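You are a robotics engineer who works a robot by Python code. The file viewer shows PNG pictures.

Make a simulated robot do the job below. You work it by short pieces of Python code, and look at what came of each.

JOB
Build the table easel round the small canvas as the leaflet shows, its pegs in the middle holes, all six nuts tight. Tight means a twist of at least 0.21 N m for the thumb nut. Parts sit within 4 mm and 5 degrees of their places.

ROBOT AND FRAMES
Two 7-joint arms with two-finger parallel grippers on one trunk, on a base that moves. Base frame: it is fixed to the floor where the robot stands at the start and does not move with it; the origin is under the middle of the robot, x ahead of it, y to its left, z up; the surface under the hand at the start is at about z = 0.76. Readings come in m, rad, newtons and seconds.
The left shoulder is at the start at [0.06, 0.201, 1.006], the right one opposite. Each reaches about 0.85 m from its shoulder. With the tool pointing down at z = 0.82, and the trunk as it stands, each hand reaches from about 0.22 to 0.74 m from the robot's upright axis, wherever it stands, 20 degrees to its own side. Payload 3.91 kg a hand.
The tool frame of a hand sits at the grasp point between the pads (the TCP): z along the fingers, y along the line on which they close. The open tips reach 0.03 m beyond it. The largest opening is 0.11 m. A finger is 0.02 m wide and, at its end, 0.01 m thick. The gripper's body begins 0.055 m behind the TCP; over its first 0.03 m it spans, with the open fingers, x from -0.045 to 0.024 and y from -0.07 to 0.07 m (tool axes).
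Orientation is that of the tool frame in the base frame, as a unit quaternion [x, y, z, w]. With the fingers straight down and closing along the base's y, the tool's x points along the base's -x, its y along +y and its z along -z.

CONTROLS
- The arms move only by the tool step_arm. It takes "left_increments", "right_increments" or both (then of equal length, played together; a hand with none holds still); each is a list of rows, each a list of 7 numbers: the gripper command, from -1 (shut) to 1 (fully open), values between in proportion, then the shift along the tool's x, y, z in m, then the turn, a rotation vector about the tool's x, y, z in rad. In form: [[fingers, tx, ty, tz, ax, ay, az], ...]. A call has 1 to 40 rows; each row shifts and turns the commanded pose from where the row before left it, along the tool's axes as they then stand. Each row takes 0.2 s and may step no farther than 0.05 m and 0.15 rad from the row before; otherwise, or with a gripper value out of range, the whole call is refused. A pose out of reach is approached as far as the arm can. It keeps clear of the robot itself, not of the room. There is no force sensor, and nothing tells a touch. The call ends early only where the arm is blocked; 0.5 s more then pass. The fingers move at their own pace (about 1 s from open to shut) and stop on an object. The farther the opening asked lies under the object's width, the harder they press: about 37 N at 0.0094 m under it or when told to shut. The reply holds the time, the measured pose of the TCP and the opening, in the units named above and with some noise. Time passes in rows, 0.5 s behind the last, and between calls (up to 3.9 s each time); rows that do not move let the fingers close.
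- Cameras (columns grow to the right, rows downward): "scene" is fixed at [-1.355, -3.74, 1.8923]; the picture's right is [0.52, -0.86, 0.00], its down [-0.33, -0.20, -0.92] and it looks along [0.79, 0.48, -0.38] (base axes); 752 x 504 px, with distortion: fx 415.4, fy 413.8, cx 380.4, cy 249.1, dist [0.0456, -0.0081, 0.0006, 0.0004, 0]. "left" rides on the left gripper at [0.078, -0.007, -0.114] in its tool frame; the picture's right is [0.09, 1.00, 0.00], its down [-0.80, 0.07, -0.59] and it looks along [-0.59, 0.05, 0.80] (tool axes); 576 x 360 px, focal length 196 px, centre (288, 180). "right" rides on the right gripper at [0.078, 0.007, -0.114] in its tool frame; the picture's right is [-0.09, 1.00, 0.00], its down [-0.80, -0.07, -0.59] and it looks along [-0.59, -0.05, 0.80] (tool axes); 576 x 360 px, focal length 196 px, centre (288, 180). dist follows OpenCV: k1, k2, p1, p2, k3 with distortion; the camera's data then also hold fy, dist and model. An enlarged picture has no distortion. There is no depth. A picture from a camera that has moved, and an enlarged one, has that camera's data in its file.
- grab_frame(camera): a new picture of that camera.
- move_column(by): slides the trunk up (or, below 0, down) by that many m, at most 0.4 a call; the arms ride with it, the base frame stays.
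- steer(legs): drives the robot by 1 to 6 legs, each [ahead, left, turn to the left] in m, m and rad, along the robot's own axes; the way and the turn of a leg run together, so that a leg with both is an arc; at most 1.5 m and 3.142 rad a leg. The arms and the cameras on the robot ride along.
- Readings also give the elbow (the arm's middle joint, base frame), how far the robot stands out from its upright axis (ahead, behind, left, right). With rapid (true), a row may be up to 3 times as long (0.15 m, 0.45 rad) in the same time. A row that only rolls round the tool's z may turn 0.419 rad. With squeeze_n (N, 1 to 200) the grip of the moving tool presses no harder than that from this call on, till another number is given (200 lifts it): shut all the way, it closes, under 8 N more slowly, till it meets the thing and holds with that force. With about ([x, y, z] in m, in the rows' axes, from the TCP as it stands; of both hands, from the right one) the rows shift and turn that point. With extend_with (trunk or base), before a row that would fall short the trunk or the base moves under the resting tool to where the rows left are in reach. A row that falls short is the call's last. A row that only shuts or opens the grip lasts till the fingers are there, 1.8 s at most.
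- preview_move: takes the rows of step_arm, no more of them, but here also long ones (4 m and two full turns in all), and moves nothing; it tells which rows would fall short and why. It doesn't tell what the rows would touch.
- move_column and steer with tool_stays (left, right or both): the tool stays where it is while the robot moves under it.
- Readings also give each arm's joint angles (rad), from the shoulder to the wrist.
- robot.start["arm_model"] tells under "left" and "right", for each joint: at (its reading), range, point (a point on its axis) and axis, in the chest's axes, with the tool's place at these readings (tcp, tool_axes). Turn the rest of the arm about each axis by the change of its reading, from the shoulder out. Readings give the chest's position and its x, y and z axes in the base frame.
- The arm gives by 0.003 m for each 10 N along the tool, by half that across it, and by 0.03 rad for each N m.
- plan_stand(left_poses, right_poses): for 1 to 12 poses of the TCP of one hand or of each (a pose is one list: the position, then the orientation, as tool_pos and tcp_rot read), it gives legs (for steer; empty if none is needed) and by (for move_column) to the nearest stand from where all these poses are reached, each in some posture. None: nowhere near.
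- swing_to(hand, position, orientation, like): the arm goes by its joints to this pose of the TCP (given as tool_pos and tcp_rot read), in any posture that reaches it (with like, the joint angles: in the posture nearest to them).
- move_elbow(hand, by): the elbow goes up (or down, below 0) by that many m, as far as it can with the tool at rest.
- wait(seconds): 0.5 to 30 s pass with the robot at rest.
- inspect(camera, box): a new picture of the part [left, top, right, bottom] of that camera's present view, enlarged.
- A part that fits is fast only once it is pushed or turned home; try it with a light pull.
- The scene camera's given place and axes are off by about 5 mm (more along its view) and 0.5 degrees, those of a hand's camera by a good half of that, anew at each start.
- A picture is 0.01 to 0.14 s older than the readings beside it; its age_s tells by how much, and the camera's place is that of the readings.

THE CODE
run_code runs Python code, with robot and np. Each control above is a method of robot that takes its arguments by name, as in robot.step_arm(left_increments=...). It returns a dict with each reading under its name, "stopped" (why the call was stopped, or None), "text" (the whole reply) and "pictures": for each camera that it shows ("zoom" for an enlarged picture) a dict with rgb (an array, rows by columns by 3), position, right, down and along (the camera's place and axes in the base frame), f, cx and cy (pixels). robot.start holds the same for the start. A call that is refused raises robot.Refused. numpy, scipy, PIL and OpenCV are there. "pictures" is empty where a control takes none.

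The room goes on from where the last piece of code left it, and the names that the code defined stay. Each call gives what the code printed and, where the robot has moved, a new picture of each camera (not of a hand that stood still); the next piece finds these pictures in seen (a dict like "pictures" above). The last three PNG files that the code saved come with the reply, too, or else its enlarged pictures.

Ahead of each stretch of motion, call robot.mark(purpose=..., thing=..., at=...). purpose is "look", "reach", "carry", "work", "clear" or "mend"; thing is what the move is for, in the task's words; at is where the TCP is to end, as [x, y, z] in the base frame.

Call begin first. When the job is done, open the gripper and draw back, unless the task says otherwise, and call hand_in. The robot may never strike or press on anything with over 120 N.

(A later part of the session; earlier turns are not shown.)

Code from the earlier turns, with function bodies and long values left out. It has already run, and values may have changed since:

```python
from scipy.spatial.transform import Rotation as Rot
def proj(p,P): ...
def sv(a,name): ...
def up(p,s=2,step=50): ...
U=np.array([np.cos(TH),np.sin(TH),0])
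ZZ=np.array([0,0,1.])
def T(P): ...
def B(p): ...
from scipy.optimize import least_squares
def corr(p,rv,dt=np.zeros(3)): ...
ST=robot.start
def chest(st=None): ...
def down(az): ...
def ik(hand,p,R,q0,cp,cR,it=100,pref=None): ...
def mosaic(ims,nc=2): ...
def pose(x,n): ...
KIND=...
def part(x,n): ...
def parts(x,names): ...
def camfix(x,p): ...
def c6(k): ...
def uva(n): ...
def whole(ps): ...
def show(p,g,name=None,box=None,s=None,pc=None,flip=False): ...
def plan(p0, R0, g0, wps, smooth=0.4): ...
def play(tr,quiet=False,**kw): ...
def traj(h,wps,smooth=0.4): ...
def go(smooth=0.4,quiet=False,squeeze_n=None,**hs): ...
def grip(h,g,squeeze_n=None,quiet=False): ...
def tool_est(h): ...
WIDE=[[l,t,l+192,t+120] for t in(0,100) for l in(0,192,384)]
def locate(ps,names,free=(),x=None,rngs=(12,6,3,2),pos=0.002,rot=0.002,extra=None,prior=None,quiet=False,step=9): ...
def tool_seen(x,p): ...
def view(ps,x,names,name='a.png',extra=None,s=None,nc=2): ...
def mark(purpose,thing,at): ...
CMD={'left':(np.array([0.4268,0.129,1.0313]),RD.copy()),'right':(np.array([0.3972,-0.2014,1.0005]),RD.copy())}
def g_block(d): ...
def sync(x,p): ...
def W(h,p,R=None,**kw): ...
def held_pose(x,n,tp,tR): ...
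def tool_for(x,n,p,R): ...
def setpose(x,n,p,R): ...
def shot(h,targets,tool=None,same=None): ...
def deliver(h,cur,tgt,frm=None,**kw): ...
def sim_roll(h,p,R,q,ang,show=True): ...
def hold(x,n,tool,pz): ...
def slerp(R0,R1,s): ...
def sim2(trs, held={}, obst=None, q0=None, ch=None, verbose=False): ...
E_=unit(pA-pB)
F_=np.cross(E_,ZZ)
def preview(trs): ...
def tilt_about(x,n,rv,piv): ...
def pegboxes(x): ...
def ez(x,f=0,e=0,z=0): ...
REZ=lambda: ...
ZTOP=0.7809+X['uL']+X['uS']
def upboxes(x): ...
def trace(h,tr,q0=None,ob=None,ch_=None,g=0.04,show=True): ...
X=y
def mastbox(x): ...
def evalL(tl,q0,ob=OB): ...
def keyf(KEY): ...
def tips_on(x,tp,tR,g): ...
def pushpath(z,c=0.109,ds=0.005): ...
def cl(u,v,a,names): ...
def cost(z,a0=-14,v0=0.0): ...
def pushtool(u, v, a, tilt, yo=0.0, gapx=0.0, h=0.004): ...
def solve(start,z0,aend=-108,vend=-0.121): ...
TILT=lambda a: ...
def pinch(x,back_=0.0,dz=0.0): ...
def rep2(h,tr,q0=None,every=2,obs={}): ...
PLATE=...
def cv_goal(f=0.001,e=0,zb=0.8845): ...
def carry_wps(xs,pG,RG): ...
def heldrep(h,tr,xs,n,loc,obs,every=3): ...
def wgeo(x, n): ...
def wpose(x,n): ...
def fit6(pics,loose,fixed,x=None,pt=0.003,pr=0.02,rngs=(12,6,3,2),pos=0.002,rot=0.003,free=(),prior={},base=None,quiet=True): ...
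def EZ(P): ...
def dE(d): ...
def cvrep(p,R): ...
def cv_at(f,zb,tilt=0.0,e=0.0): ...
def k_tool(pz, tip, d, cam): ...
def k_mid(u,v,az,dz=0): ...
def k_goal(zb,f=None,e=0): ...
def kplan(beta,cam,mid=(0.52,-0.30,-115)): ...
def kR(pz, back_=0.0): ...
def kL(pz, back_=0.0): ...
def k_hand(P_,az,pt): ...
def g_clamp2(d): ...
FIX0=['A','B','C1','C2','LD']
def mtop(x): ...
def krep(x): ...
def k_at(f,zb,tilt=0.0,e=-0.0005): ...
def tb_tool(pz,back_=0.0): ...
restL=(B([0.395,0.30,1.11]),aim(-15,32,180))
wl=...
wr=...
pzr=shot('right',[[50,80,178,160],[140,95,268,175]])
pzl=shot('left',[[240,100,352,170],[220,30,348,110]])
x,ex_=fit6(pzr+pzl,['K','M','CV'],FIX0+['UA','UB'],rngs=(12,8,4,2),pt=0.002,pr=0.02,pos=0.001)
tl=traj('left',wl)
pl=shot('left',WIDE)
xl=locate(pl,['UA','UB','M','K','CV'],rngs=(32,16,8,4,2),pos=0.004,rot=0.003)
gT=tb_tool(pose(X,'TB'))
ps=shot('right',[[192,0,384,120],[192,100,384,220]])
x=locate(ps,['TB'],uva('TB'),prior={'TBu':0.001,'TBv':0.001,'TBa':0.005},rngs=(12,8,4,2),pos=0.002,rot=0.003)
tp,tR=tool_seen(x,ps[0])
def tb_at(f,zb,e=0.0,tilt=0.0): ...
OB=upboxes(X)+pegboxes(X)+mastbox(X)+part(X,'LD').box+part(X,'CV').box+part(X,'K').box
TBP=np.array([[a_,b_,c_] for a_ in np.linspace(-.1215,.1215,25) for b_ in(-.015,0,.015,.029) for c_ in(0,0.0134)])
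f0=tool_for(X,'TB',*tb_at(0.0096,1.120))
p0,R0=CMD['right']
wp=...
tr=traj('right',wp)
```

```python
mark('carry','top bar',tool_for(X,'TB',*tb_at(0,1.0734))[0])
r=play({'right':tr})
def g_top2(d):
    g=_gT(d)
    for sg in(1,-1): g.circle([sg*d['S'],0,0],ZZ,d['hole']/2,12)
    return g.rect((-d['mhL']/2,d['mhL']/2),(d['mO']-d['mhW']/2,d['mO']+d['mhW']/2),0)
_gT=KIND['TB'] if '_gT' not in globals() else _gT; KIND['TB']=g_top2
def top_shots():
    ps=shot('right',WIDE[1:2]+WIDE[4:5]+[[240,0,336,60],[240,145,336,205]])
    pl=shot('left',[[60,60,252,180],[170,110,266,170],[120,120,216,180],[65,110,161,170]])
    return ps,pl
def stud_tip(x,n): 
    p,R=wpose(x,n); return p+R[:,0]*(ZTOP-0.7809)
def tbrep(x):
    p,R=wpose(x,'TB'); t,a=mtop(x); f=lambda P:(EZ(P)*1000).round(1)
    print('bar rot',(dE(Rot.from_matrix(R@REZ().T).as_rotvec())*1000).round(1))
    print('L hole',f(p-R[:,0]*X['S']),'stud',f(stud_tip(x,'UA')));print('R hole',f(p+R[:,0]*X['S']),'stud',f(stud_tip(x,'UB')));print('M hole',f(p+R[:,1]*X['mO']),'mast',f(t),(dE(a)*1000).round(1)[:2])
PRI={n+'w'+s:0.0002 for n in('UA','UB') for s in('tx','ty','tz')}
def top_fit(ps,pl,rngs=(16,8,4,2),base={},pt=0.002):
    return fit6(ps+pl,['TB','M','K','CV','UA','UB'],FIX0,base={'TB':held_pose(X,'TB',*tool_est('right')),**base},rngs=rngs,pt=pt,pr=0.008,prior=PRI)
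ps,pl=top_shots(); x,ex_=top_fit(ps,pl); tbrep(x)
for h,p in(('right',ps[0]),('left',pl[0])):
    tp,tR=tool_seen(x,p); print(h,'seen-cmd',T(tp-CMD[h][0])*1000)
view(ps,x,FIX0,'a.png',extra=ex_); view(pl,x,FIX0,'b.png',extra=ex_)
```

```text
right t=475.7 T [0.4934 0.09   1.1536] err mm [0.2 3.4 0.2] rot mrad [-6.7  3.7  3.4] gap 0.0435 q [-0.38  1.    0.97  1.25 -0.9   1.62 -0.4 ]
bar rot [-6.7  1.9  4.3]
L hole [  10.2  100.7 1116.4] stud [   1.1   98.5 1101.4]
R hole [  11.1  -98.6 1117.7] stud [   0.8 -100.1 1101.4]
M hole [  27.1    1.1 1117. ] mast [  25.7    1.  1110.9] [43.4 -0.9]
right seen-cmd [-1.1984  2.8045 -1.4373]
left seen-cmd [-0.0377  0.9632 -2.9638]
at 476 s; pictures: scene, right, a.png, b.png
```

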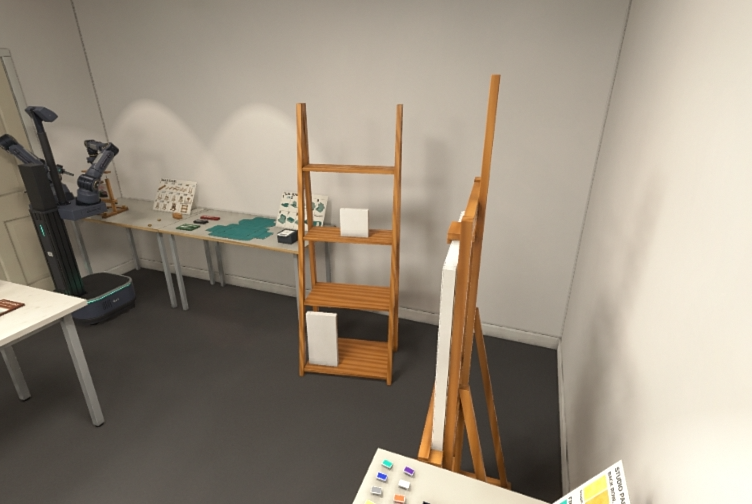

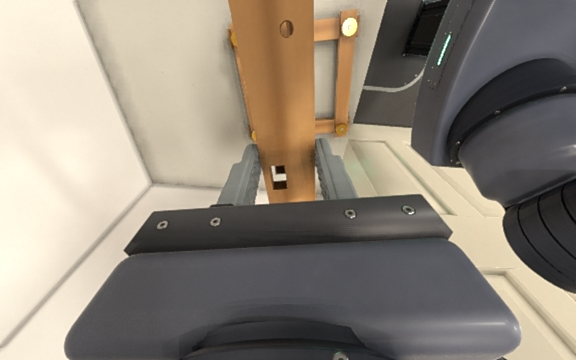

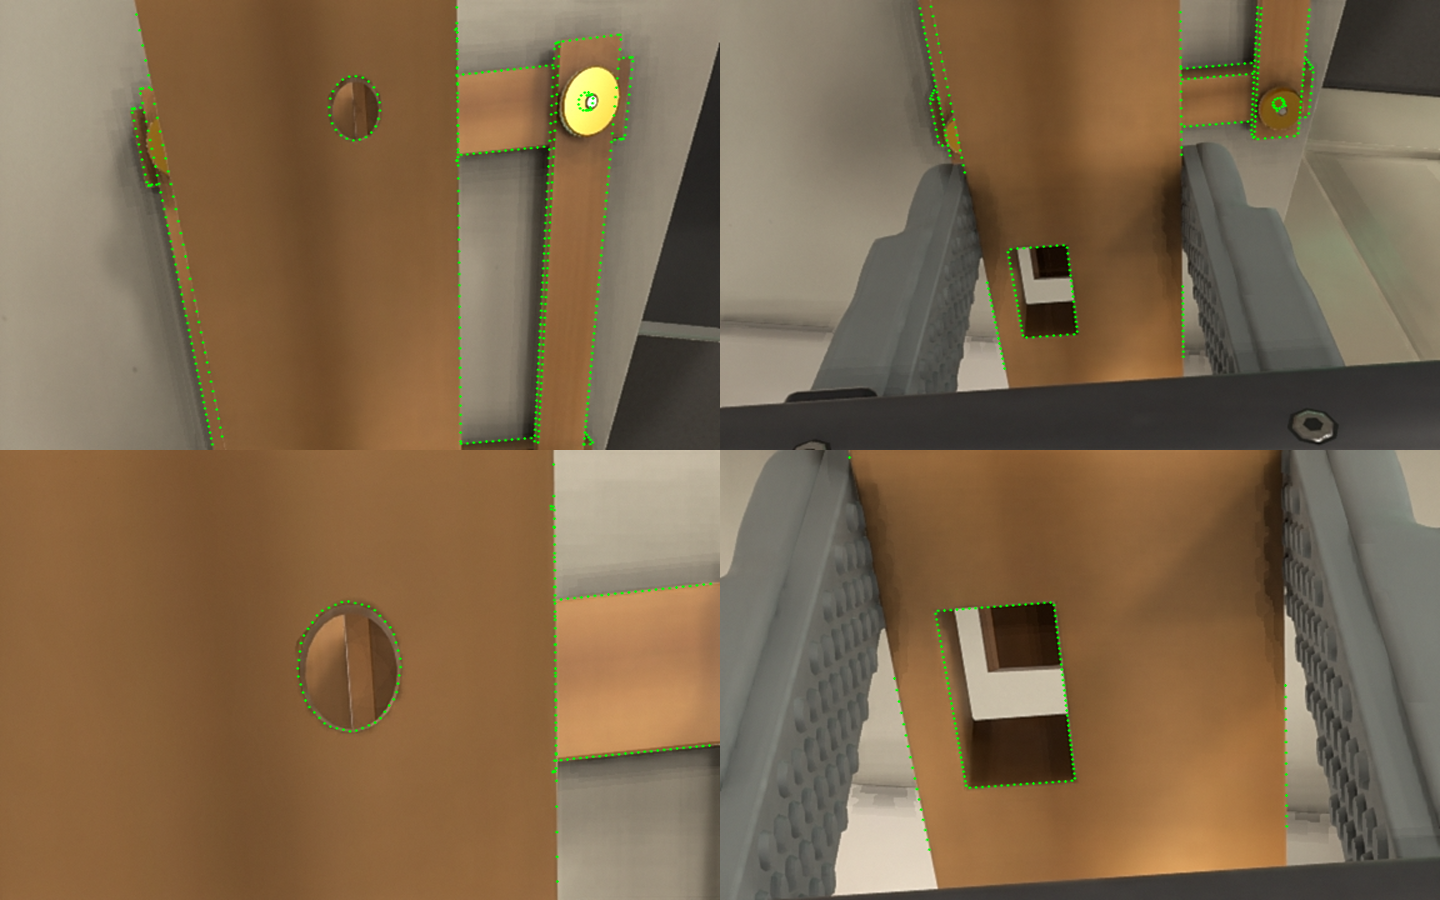

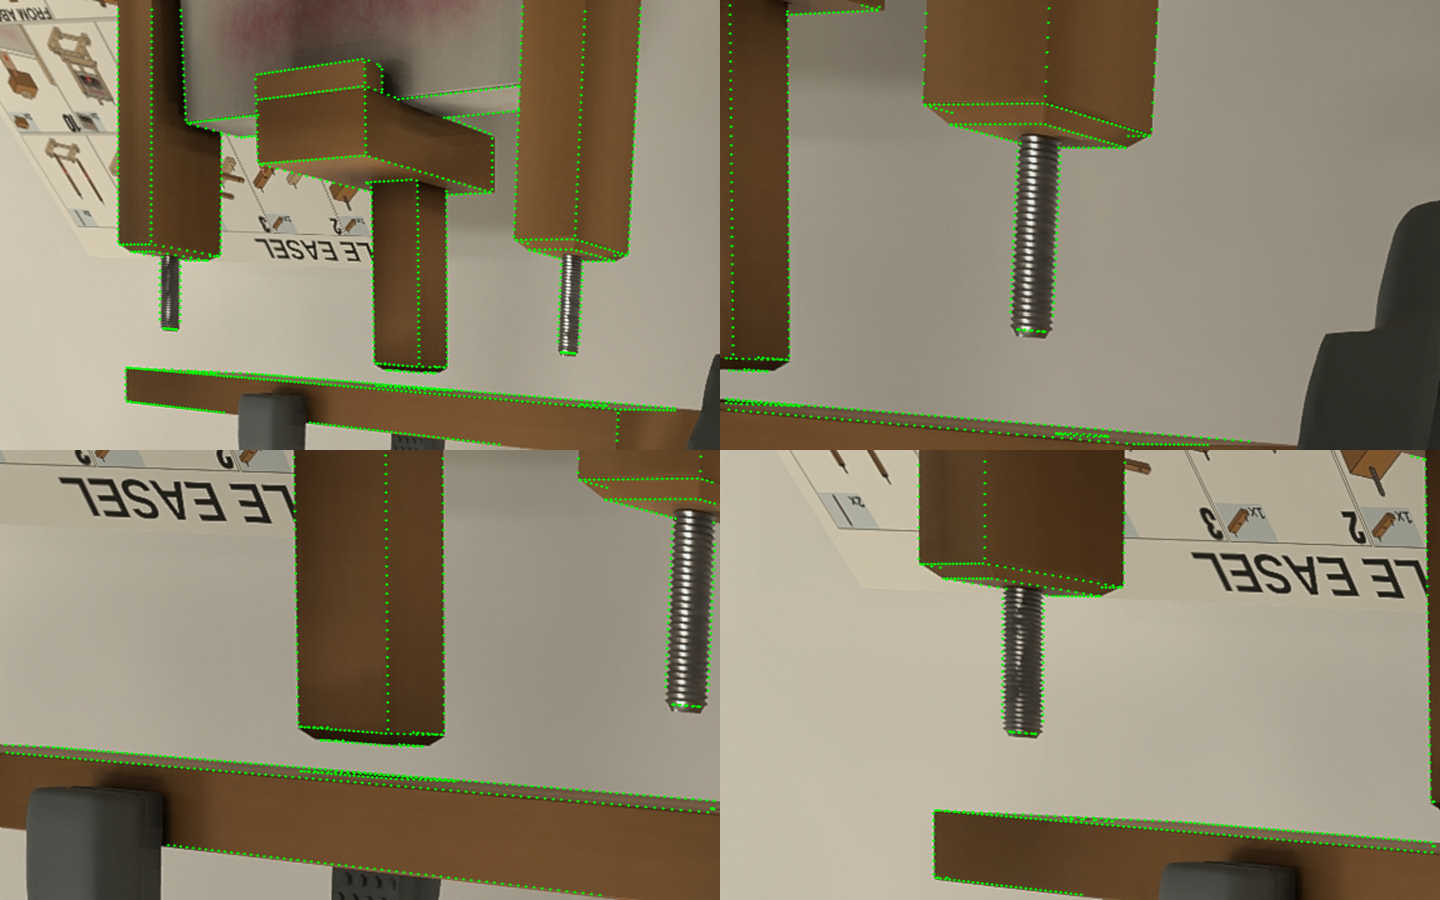

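```python
cur=wpose(x,'TB'); sync(x,ps[0]); sync(x,pl[0]); hold(X,'TB',tool_seen(x,ps[0]),cur)
for n in('M','K','CV'): setpose(X,n,*wpose(x,n))
wp=[deliver('right',cur,tb_at(0.0092,1.1135,-0.0003),v=0.02),deliver('right',cur,tb_at(0.0090,1.1052,-0.0003),v=0.02),dict(t=0.15),deliver('right',cur,tb_at(0.0006,1.1052,-0.0006),v=0.02)]
r=go(right=wp,smooth=0.2)
xm=dict(X); piv=ez(X,0.0166,0,0.875)
for n in('M','K'): tilt_about(xm,n,-0.036*E_,piv)
tilt_about(xm,'CV',-0.036*E_,ez(X,-0.007,0,0.8856))
ps,pl=top_shots(); x,ex_=top_fit(ps,pl,base={n:pose(xm,n) for n in('M','K','CV')}); tbrep(x); krep(x); cvrep(*wpose(x,'CV'))
view(ps,x,FIX0,'a.png',extra=ex_); view(pl,x,FIX0,'b.png',extra=ex_)
```

```text
right t=478.2 T [0.4836 0.0857 1.1409] err mm [ 0.1  2.8 -0.6] rot mrad [-6.5 -2.8  3.3] gap 0.0435 q [-0.36  0.99  0.96  1.33 -0.89  1.57 -0.36]
bar rot [-1.7 -0.1 -1.3]
L hole [  -1.3   99.5 1104. ] stud [  -0.    99.4 1101.4]
R hole [  -1.6  -99.8 1104.3] stud [   2.5  -99.6 1101.4]
M hole [  15.    -0.1 1104.2] mast [  17.2   -0.6 1111.1] [ 4.7 -4.9]
hole bottom [  17.5   -1.  1024.4] rot [-2.   4.9 -2.5] mast top [  17.2   -0.6 1111.1] lean [ 4.7 -4.9]
canvas centre F,E,z [  2.1  -1.8 956.1] rot mrad (F,E,z) [ 0.8 11.1  3.5]
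at 478 s; pictures: scene, right, a.png, b.png
```

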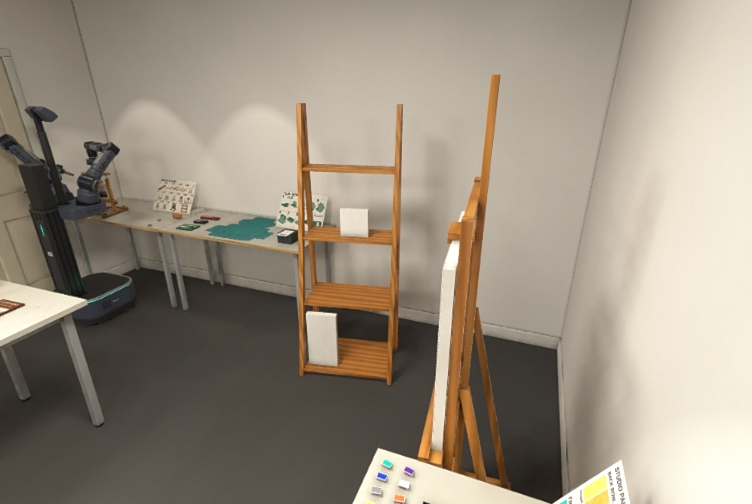

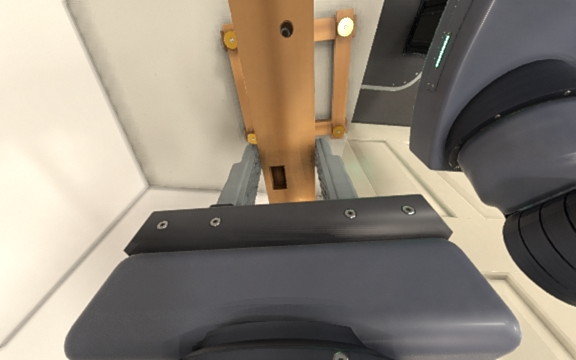

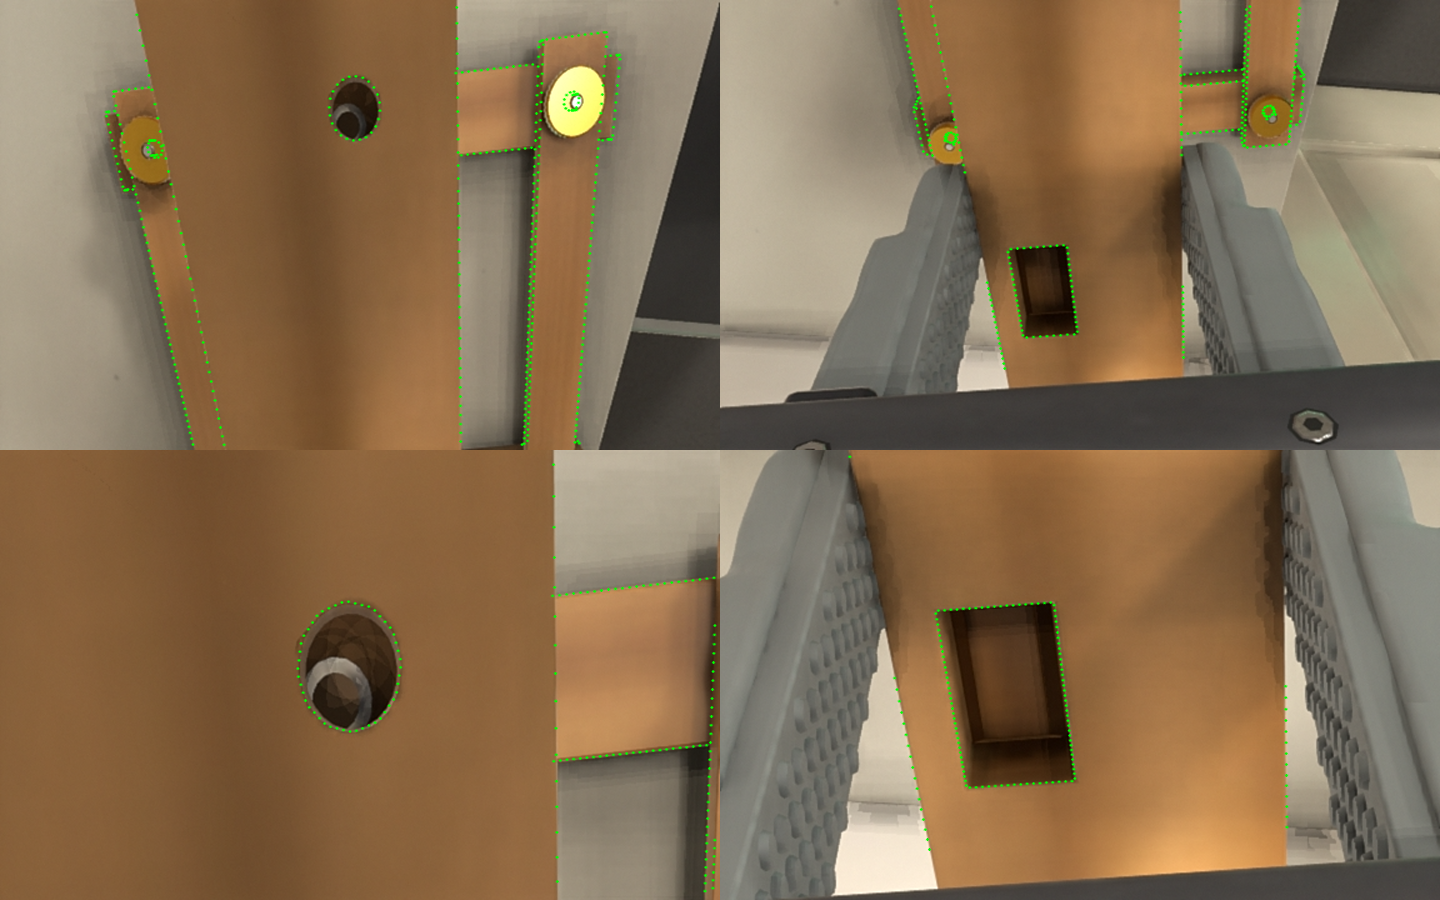

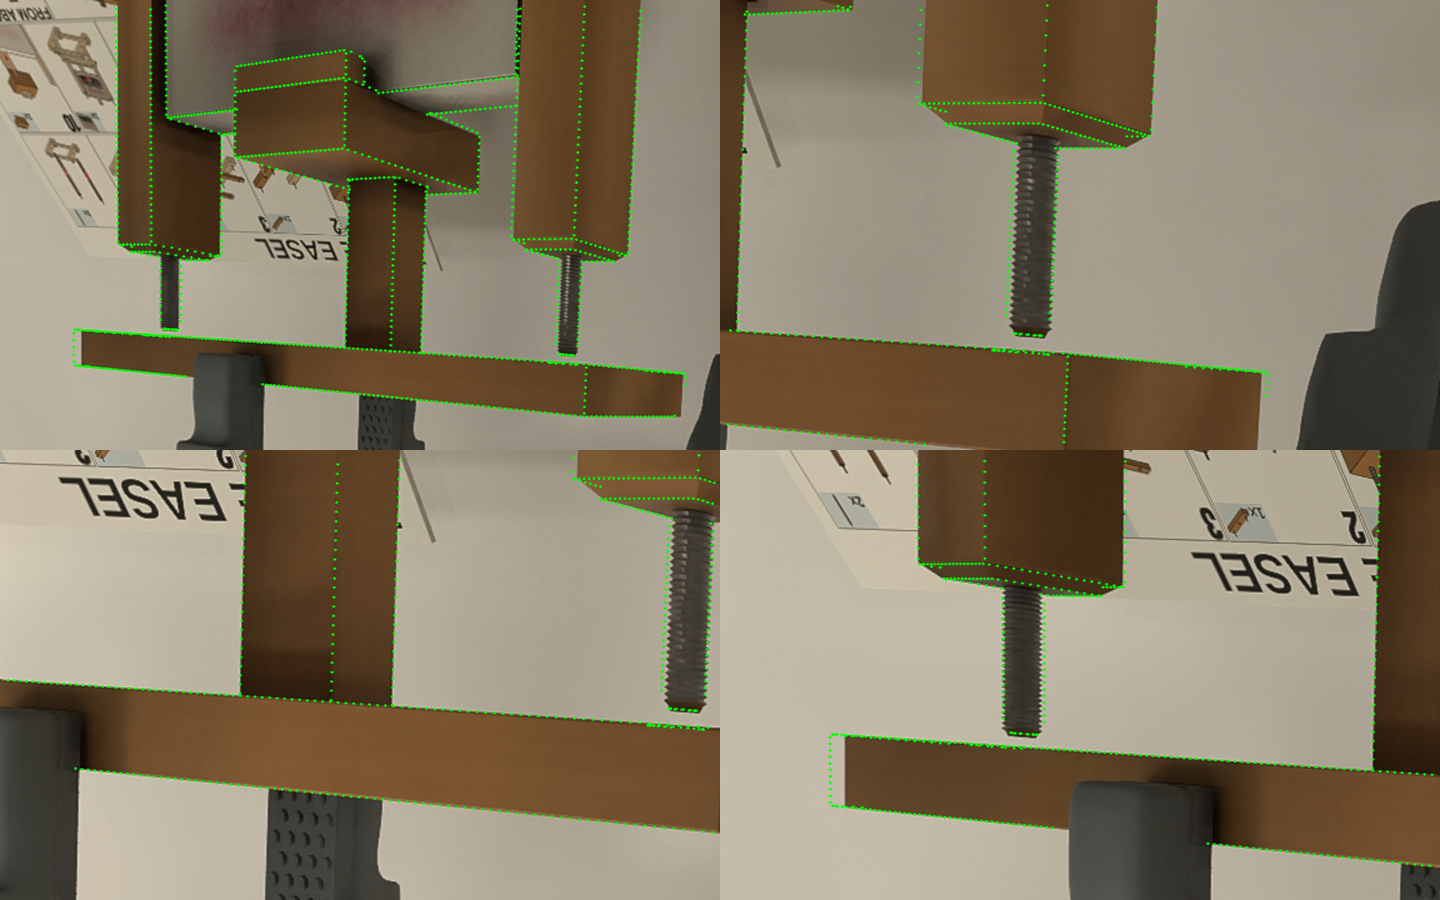

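```python
def plane_hit(p,uv,z):
    d=p['along']+(uv[0]-p['cx'])/p['f']*p['right']+(uv[1]-p['cy'])/p['f']*p['down']; return p['position']+d*(z-p['position'][2])/d[2]
pc=camfix(x,ps[2]); pb,Rb=wpose(x,'TB')
st_=plane_hit(pc,(338/1.25,(694-450)/1.25),1.102); hb=pb+Rb[:,0]*X['S']; hb2=plane_hit(pc,(351/1.25,(671-450)/1.25),hb[2])
print('stud - hole (model)',(dE(st_-hb)*1000).round(2),'stud - hole (seen)',(dE(st_-hb2)*1000).round(2))
PRI2=dict(PRI); PRI2.update({n+'w'+s:0.001 for n in('UA','UB') for s in('rx','ry')})
bs={n:wpose(x,n) for n in('M','K','CV')}
for df,de in((0.0008,-0.0013),(0.0015,-0.001),(0.0,-0.0015)):
    bs['TB']=(pb+df*F_+de*E_,Rb); x0=dict(X); k=ps[0]['shot']; d=df*F_+de*E_; x0.update(zip(c6(k),[x[j] for j in c6(k)[:3]]+list(np.array([x[j] for j in c6(k)[3:]])+d)))
    x2,ex2=fit6(ps+pl,['TB','M','K','CV','UA','UB'],FIX0,x=x0,base=bs,rngs=(8,4,2),pt=0.001,pr=0.004,prior=PRI2,quiet=True); tbrep(x2)
view(pl,x2,FIX0,'b.png',extra=ex2)
```

```text
stud - hole (model) [ 1.27  1.31 -2.34] stud - hole (seen) [ 1.23  1.35 -2.34]
bar rot [-1.1  0.1 -1.8]
L hole [  -1.6   99.1 1104.1] stud [  -0.    98.8 1101.4]
R hole [  -1.9 -100.1 1104.3] stud [   1.5  -99.2 1101.4]
M hole [  14.7   -0.5 1104.2] mast [  16.7   -0.9 1111.1] [ 3.9 -5.5]
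bar rot [-1.2  0.  -1.6]
L hole [  -1.4   99.1 1104.1] stud [  -0.    98.8 1101.4]
R hole [  -1.8 -100.1 1104.3] stud [   1.5  -99.2 1101.4]
M hole [  14.9   -0.5 1104.2] mast [  16.8   -0.9 1111.1] [ 4.  -5.4]
bar rot [-1.   0.2 -2. ]
L hole [  -1.7   99.2 1104.1] stud [  -0.1   98.8 1101.4]
R hole [  -2.1 -100.1 1104.3] stud [   1.5  -99.2 1101.4]
M hole [  14.5   -0.5 1104.2] mast [  16.7   -0.9 1111.1] [ 3.8 -5.5]
at 478 s; pictures: b.png
```

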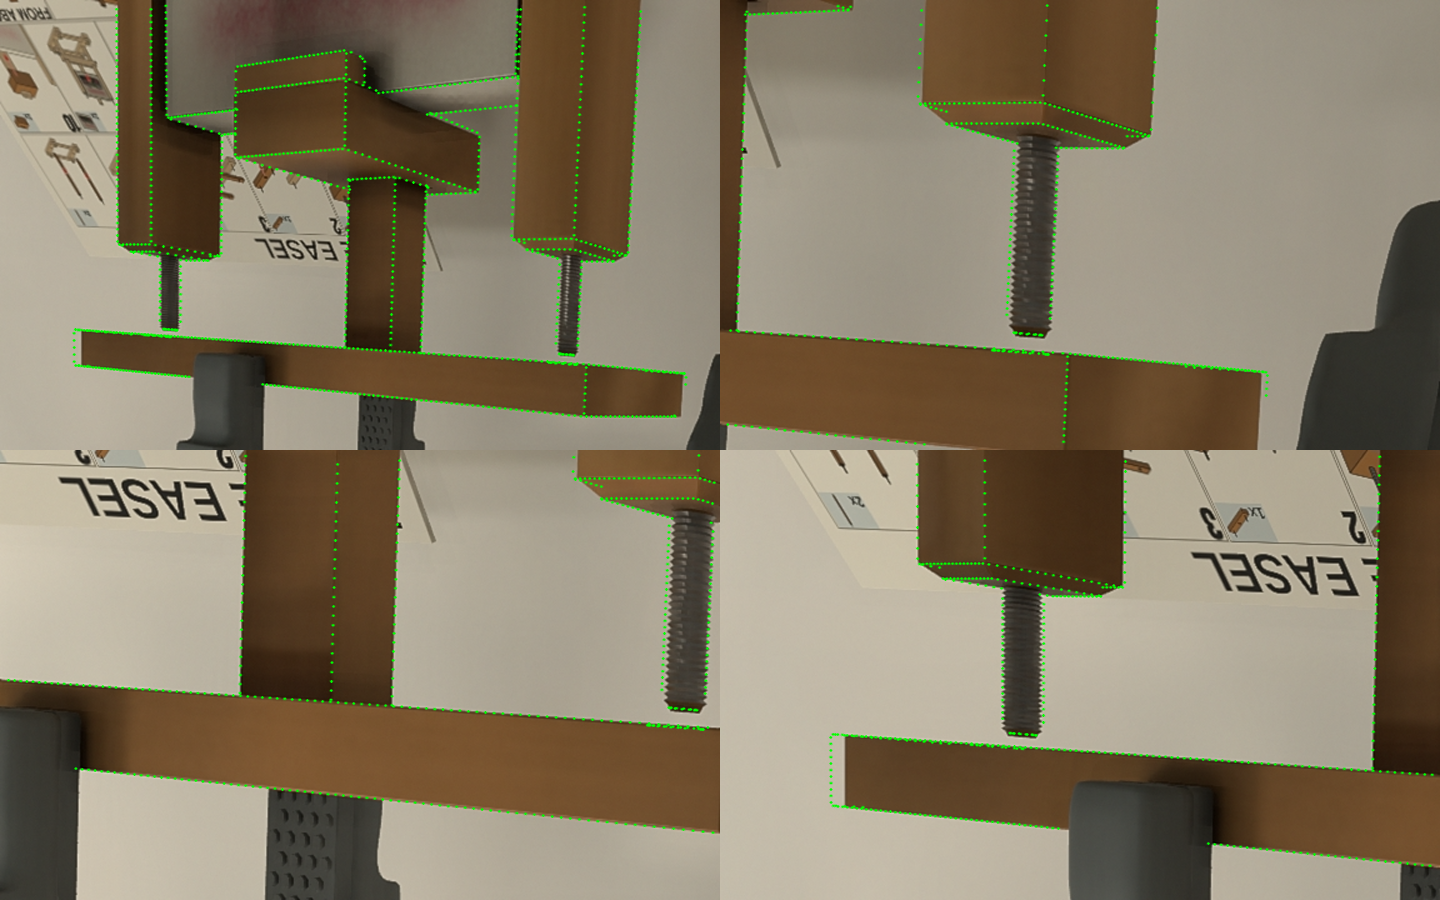

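```python
obsL=[(3,(845-720)/1.25,(772-450)/1.25,'RF'),(1,(1067-720)/1.25,390/1.25,'LF'),(1,(1261-720)/1.25,400/1.25,'LB'),(3,(1022.3-720)/1.25,(735-450)/1.25,'sR'),(1,(1031-720)/1.25,335/1.25,'sL')]
def res_(z,show_=False):
    bf,be,ps_,lf,le,rf,re_,cf,ce,cy=z; Rb_=Rot.from_rotvec(ZZ*ps_).as_matrix()@REZ(); o=ez(X,bf,be,1.111)
    P={'RF':o+Rb_@[X['tL']/2,X['tF'],0],'LF':o+Rb_@[-X['tL']/2,X['tF'],0],'LB':o+Rb_@[-X['tL']/2,X['tB'],0],'sL':ez(X,lf,le,1.1014),'sR':ez(X,rf,re_,1.1014)}
    r=[]
    for i,u_,v_,k in obsL:
        pc=corr(camfix(x2,pl[i]),ZZ*cy,cf*F_+ce*E_); r.append((proj(pc,P[k])[0][0]-u_)/1.0)
    hR=o+Rb_[:,0]*X['S']; hL=o-Rb_[:,0]*X['S']; d=dE(P['sR']-hR)
    r+=[(d[0]-0.00125)/0.00015,(d[1]-0.00133)/0.00015,(lf-0.0003)/0.0005,(le-0.0995)/0.0005,(rf-0.0002)/0.0005,(re_+0.0995)/0.0005,(ps_+0.0015)/0.003,cf/0.002,ce/0.002,cy/0.004]
    if show_: print(np.round(r,1)); print('stud-hole L',(dE(P['sL']-hL)*1000).round(2)[:2],'R',(d*1000).round(2)[:2])
    return np.array(r)
o=least_squares(res_,np.array([-0.001,-0.001,0,0,0.0995,0,-0.0995,0,0,0]),x_scale=0.001); print((o.x*1000).round(2)); res_(o.x,True)
C=np.linalg.inv(o.jac.T@o.jac); print((np.sqrt(np.diag(C))*1000).round(2))
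```

```text
[ -0.57  -1.26  -2.99   0.2   99.4    0.42 -99.53  -1.99   2.15   0.05]
[ 0.3 -0.5  0.7 -0.5  0.1  0.3  0.2 -0.2 -0.2  0.4 -0.1 -0.5 -1.   1.1  0. ]
stud-hole L [0.48 1.02] R [1.29 1.36]
[0.47 0.45 2.28 0.45 0.44 0.45 0.44 1.05 0.63 2.42]
at 478 s; pictures: none, as the robot has not moved
```

```python
cur=(ez(X,o.x[0],o.x[1],1.1042),Rot.from_rotvec(ZZ*o.x[2]-0.0012*F_).as_matrix()@REZ())
wp=[deliver('right',cur,tb_at(0.0004,1.1042,0.0001),t=0.3),deliver('right',cur,tb_at(0.0004,1.097,0.0001),v=0.015)]
FRM=CMD['right']; TBCUR=cur
r=go(right=wp,smooth=0.2)
ps,pl=top_shots(); sv(mosaic([up(p,1.25) for p in (ps[2],pl[0],pl[1],pl[3])],2),'a.png')
```

```text
right t=479.7 T [0.4844 0.0868 1.1344] err mm [0.1 2.3 0.1] rot mrad [-2.   5.4  3.1] gap 0.0435 q [-0.35  1.    0.96  1.33 -0.89  1.56 -0.36]
at 480 s; pictures: scene, right, a.png
```

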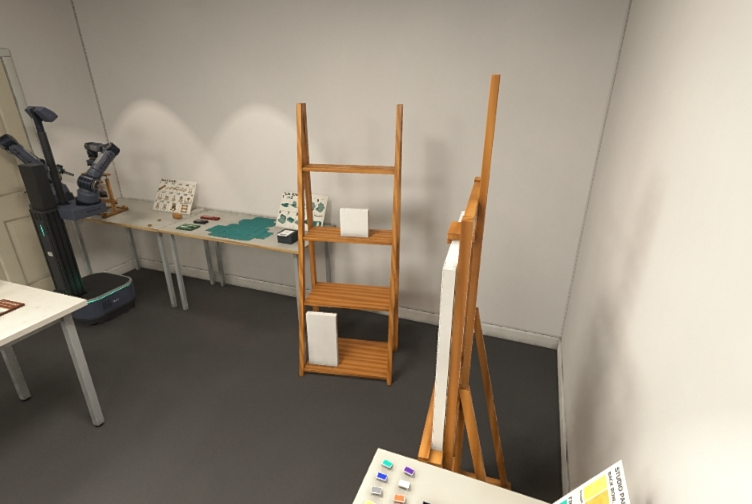

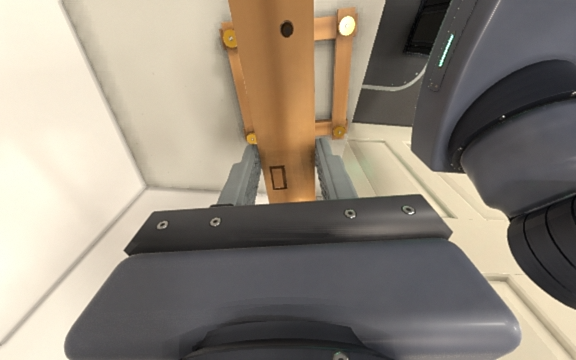

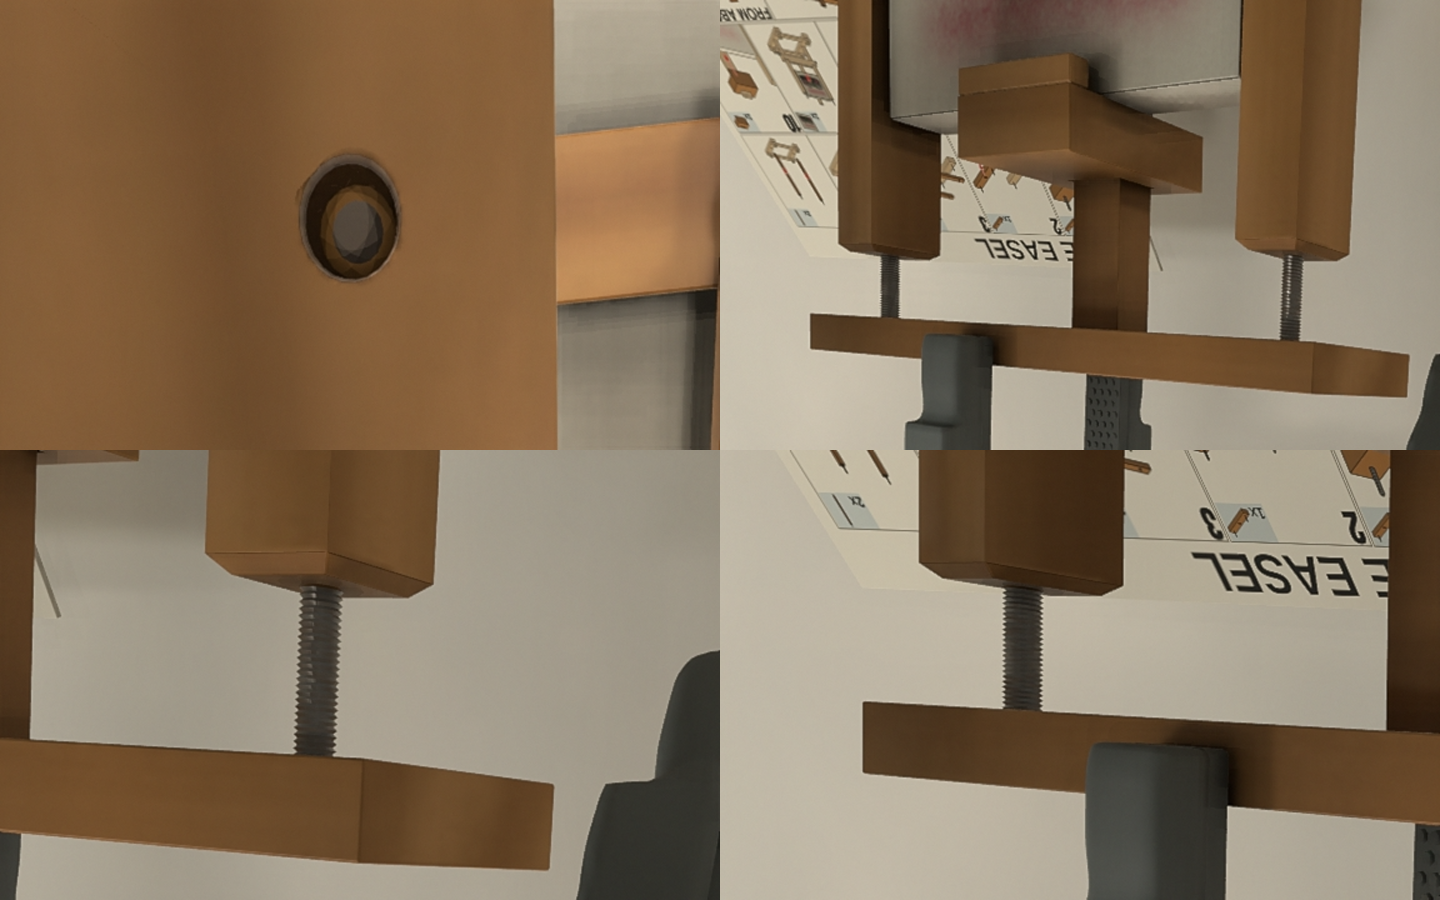

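```python
r=go(right=[deliver('right',TBCUR,tb_at(0.0002,1.078,0.0001),frm=FRM,v=0.035),deliver('right',TBCUR,tb_at(0.0002,1.0725,0.0001),frm=FRM,v=0.015)],smooth=0.3)
ps,pl=top_shots(); pl2=shot('left',[[165,95,261,155],[70,90,166,150]],same=pl[0]); sv(mosaic([up(p,1.25) for p in (ps[2],pl[0],pl2[0],pl2[1])],2),'a.png')
```

```text
right t=481.3 T [0.4847 0.0859 1.11  ] err mm [0.6 1.5 0.2] rot mrad [-9.1  4.1  3.1] gap 0.0435 q [-0.33  1.03  0.96  1.38 -0.92  1.51 -0.34]
at 481 s; pictures: scene, right, a.png
```

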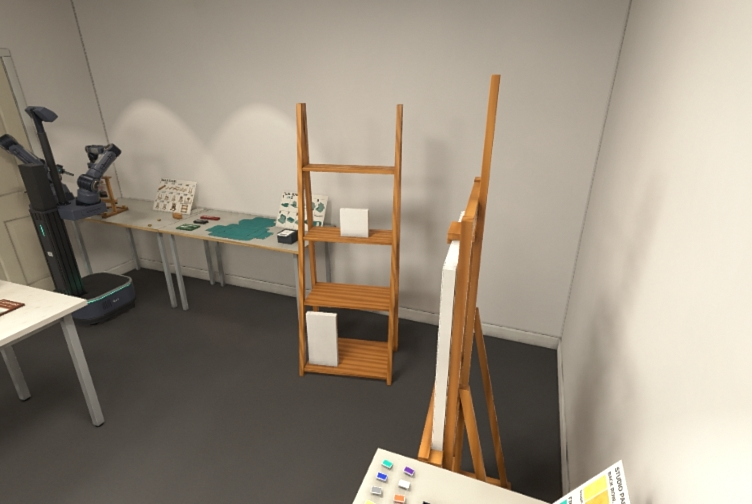

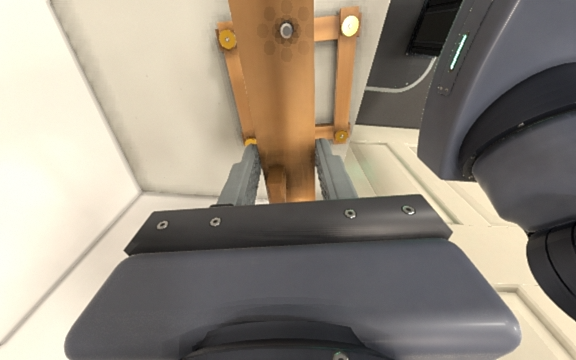

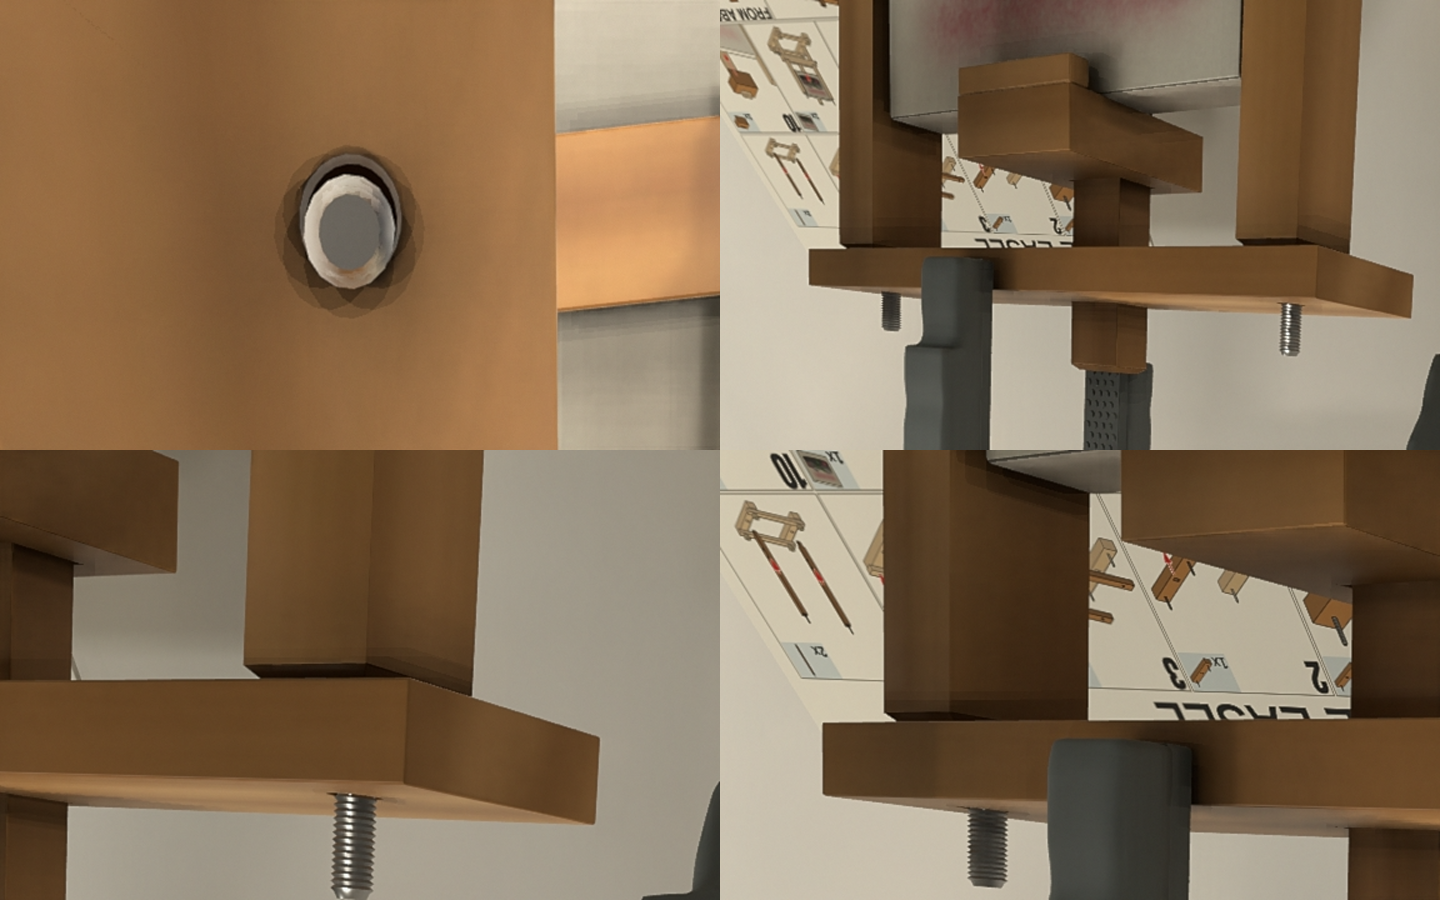

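```python
setpose(X,'TB',*tb_at(0.0002,1.0734))
xm=dict(X)
for n in('M','K','CV'): setpose(X,n,*wpose(x2,n))
OB=upboxes(X)+pegboxes(X)+mastbox(X)+part(X,'LD').box+part(X,'CV').box+part(X,'K').box+part(X,'TB').box
ZS=1.0734+X['tH']
def nut_pick(n,az,dz=0): return pose(X,n)[0]+ZZ*(0.033+dz),down(az)
p0,R0=CMD['right']
for azp,azs,e in((-30,45,-0.0995),(-20,60,0.0995)):
    n='N3' if e<0 else 'N4'
    h0=nut_pick(n,azp,0.028)
    t1=plan(p0,R0,0.058,[dict(p=p0+0.04*ZZ-0.005*E_,v=0.15),W('right',p0+0.04*ZZ-0.17*E_,down(-72)),W('right',B([0.48,-0.42,0.95]),down(azp-10),g=0.045),W('right',*h0),W('right',*nut_pick(n,azp))]); q1=trace('right',t1,ob=OB)
    s0=ez(X,0,e,1.102+0.008+0.033)
    t2=plan(*t1[-1],[dict(p=t1[-1][0]+0.05*ZZ),W('right',B([0.49,-0.25,1.10]),down((azp+azs)/2)),W('right',ez(X,0,-0.17,1.165),down(azs-8)),W('right',s0+0.02*ZZ-0.01*E_,down(azs)),W('right',s0)]); q2=trace('right',t2,q0=q1[-1],ob=OB)
    q=ik('right',s0-0.019*ZZ,down(azs),q2[-1],*chest())[0]; print(q.round(2)); q=sim_roll('right',s0-0.019*ZZ,down(azs),q,5.6)
```

```text
right 22 e 0.0001 dq 0.14 wall 0.305 box/left@0 obst 0.005 fing/12@0 q [ 1.33  1.13  0.92  1.7  -1.53  0.99 -2.31] q4max 2.00 |q7|max 2.31 q2min 0.65 [ 0.22 -0.58  1.15]
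right 20 e 0.0002 dq 0.14 wall 0.307 cam/back@12 obst 0.022 fing/3@19 q [-0.04  0.98  1.26  1.53 -1.01  1.68 -2.52] q4max 2.00 |q7|max 2.53 q2min 0.67 [ 0.45 -0.3   1.29]
[-0.04  1.01  1.24  1.56 -1.03  1.64 -2.51]
0.8 [-0.08  0.93  1.11  1.56 -0.94  1.56 -1.76] [ 0.425 -0.299  1.334] other 0.229 hous-hous wall 0.310 leaf 0.370
1.6 [-0.14  0.85  0.97  1.56 -0.84  1.48 -1.02] [ 0.406 -0.293  1.358] other 0.241 box-fing wall 0.336 leaf 0.365
2.4 [-0.22  0.77  0.81  1.56 -0.74  1.41 -0.29] [ 0.386 -0.283  1.38 ] other 0.241 hous-hous wall 0.354 leaf 0.364
3.2 [-0.32  0.72  0.65  1.56 -0.64  1.35  0.43] [ 0.367 -0.272  1.399] other 0.230 hous-fing wall 0.355 leaf 0.364
4.0 [-0.42  0.67  0.48  1.56 -0.54  1.3   1.16] [ 0.348 -0.259  1.413] other 0.223 cam-upper wall 0.356 leaf 0.372
4.8 [-0.54  0.64  0.31  1.56 -0.44  1.26  1.88] [ 0.33  -0.245  1.425] other 0.197 cam-hous wall 0.339 leaf 0.375
5.6 [-0.65  0.63  0.14  1.56 -0.35  1.23  2.61] [ 0.313 -0.23   1.434] other 0.216 cam-hous wall 0.320 leaf 0.364
right 24 e 0.0001 dq 0.16 wall 0.305 box/left@0 obst 0.005 fing/12@0 q [ 1.73  1.04  0.96  1.92 -1.61  0.88 -2.63] q4max 2.01 |q7|max 2.64 q2min 0.66 [ 0.09 -0.58  1.18]
right 26 e 0.0001 dq 0.15 wall 0.138 cam/left@25 obst 0.022 fing/1@25 q [-0.63  1.27  1.11  0.93 -1.09  1.74 -2.74] q4max 2.17 |q7|max 2.75 q2min 0.64 [ 0.43 -0.1   1.27]
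[-0.62  1.3   1.1   0.97 -1.1   1.71 -2.73]
0.8 [-0.64  1.26  1.01  0.97 -1.03  1.67 -1.95] [ 0.415 -0.105  1.298] other 0.048 fing-fing wall 0.171 leaf 0.434
1.6 [-0.66  1.23  0.91  0.97 -0.94  1.63 -1.17] [ 0.406 -0.105  1.31 ] other 0.061 fing-fing wall 0.170 leaf 0.446
2.4 [-0.7   1.19  0.81  0.97 -0.85  1.59 -0.41] [ 0.396 -0.103  1.323] other 0.068 hous-hous wall 0.184 leaf 0.461
3.2 [-0.74  1.15  0.69  0.96 -0.75  1.55  0.35] [ 0.384 -0.101  1.335] other 0.049 fing-fing wall 0.179 leaf 0.477
4.0 [-0.79  1.12  0.56  0.97 -0.64  1.51  1.11] [ 0.371 -0.097  1.347] other 0.047 fing-fing wall 0.172 leaf 0.495
4.8 [-0.85  1.1   0.41  0.97 -0.52  1.48  1.86] [ 0.356 -0.091  1.358] other 0.054 cam-box wall 0.159 leaf 0.515
5.6 [-0.91  1.08  0.27  0.97 -0.4   1.45  2.6 ] [ 0.339 -0.084  1.366] other 0.067 hous-hous wall 0.124 leaf 0.515
at 481 s; pictures: none, as the robot has not moved
```

```python
mark('clear','top bar',p0+0.04*ZZ)
r=grip('right',0.058)
h0=nut_pick('N3',-30,0.028); mark('reach','thumb nut',nut_pick('N3',-30)[0])
r=go(right=[dict(p=p0+0.04*ZZ-0.005*E_,v=0.15),W('right',p0+0.04*ZZ-0.17*E_,down(-72)),W('right',B([0.48,-0.42,0.95]),down(-40),g=0.045),W('right',h0[0]+0.02*ZZ,h0[1]),W('right',*h0,v=0.12)])
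ps=shot('right',WIDE)
x=locate(ps,['N3'],rngs=(24,16,8,4,2),pos=0.003,rot=0.001,step=5,extra=lambda x,p:g_block(x).at(*pose(x,'BL')))
tp,tR=tool_seen(x,ps[0]); print('seen-cmd',T(tp-CMD['right'][0])*1000)
show(whole(ps),parts(x,['N3'])+g_block(x).at(*pose(x,'BL')),'a.png',pc=camfix(x,whole(ps)),box=[400,0,1300,660])
pl=shot('left',[[60,0,252,120],[60,60,252,180],[165,95,261,155],[70,90,166,150]])
xl,ex_=fit6(pl,['TB','M','K','CV','UA','UB'],[],rngs=(8,4,2),pt=0.001,pr=0.008,prior=PRI,pos=0.001); tbrep(xl)
view(pl,xl,[],'b.png',extra=ex_)
```

```text
right t=482.1 T [0.4842 0.0862 1.11  ] err mm [0.1 1.8 0.2] rot mrad [-9.1  4.1  3.1] gap 0.0582 q [-0.33  1.03  0.95  1.38 -0.92  1.51 -0.34]
right t=487.5 T [ 0.4776 -0.4976  0.8237] err mm [0.2 1.6 1.3] rot mrad [0.1 6.3 0.3] gap 0.0455 q [ 1.34  1.06  0.96  1.74 -1.47  1.03 -2.31]
fit n=57 med|r|=0.08 in1px=1.00 s295rx=0.0000(0.0005) s295ry=0.0000(0.0005) s295rz=-0.0000(0.0005) s295tx=-0.0004(0.0003) s295ty=0.0007(0.0001) s295tz=0.0023(0.0005)
seen-cmd [-1.4592  3.5743  0.8941]
bar rot [-0.  -1.9 -2.5]
L hole [   0.3   99.5 1074.1] stud [   1.    99.2 1101.3]
R hole [  -0.2  -99.8 1074.1] stud [   1.1 -100.1 1101.4]
M hole [  16.5   -0.2 1074.1] mast [  17.5    0.5 1111.6] [ 6.9 -0.3]
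at 488 s; pictures: scene, right, a.png, b.png
```

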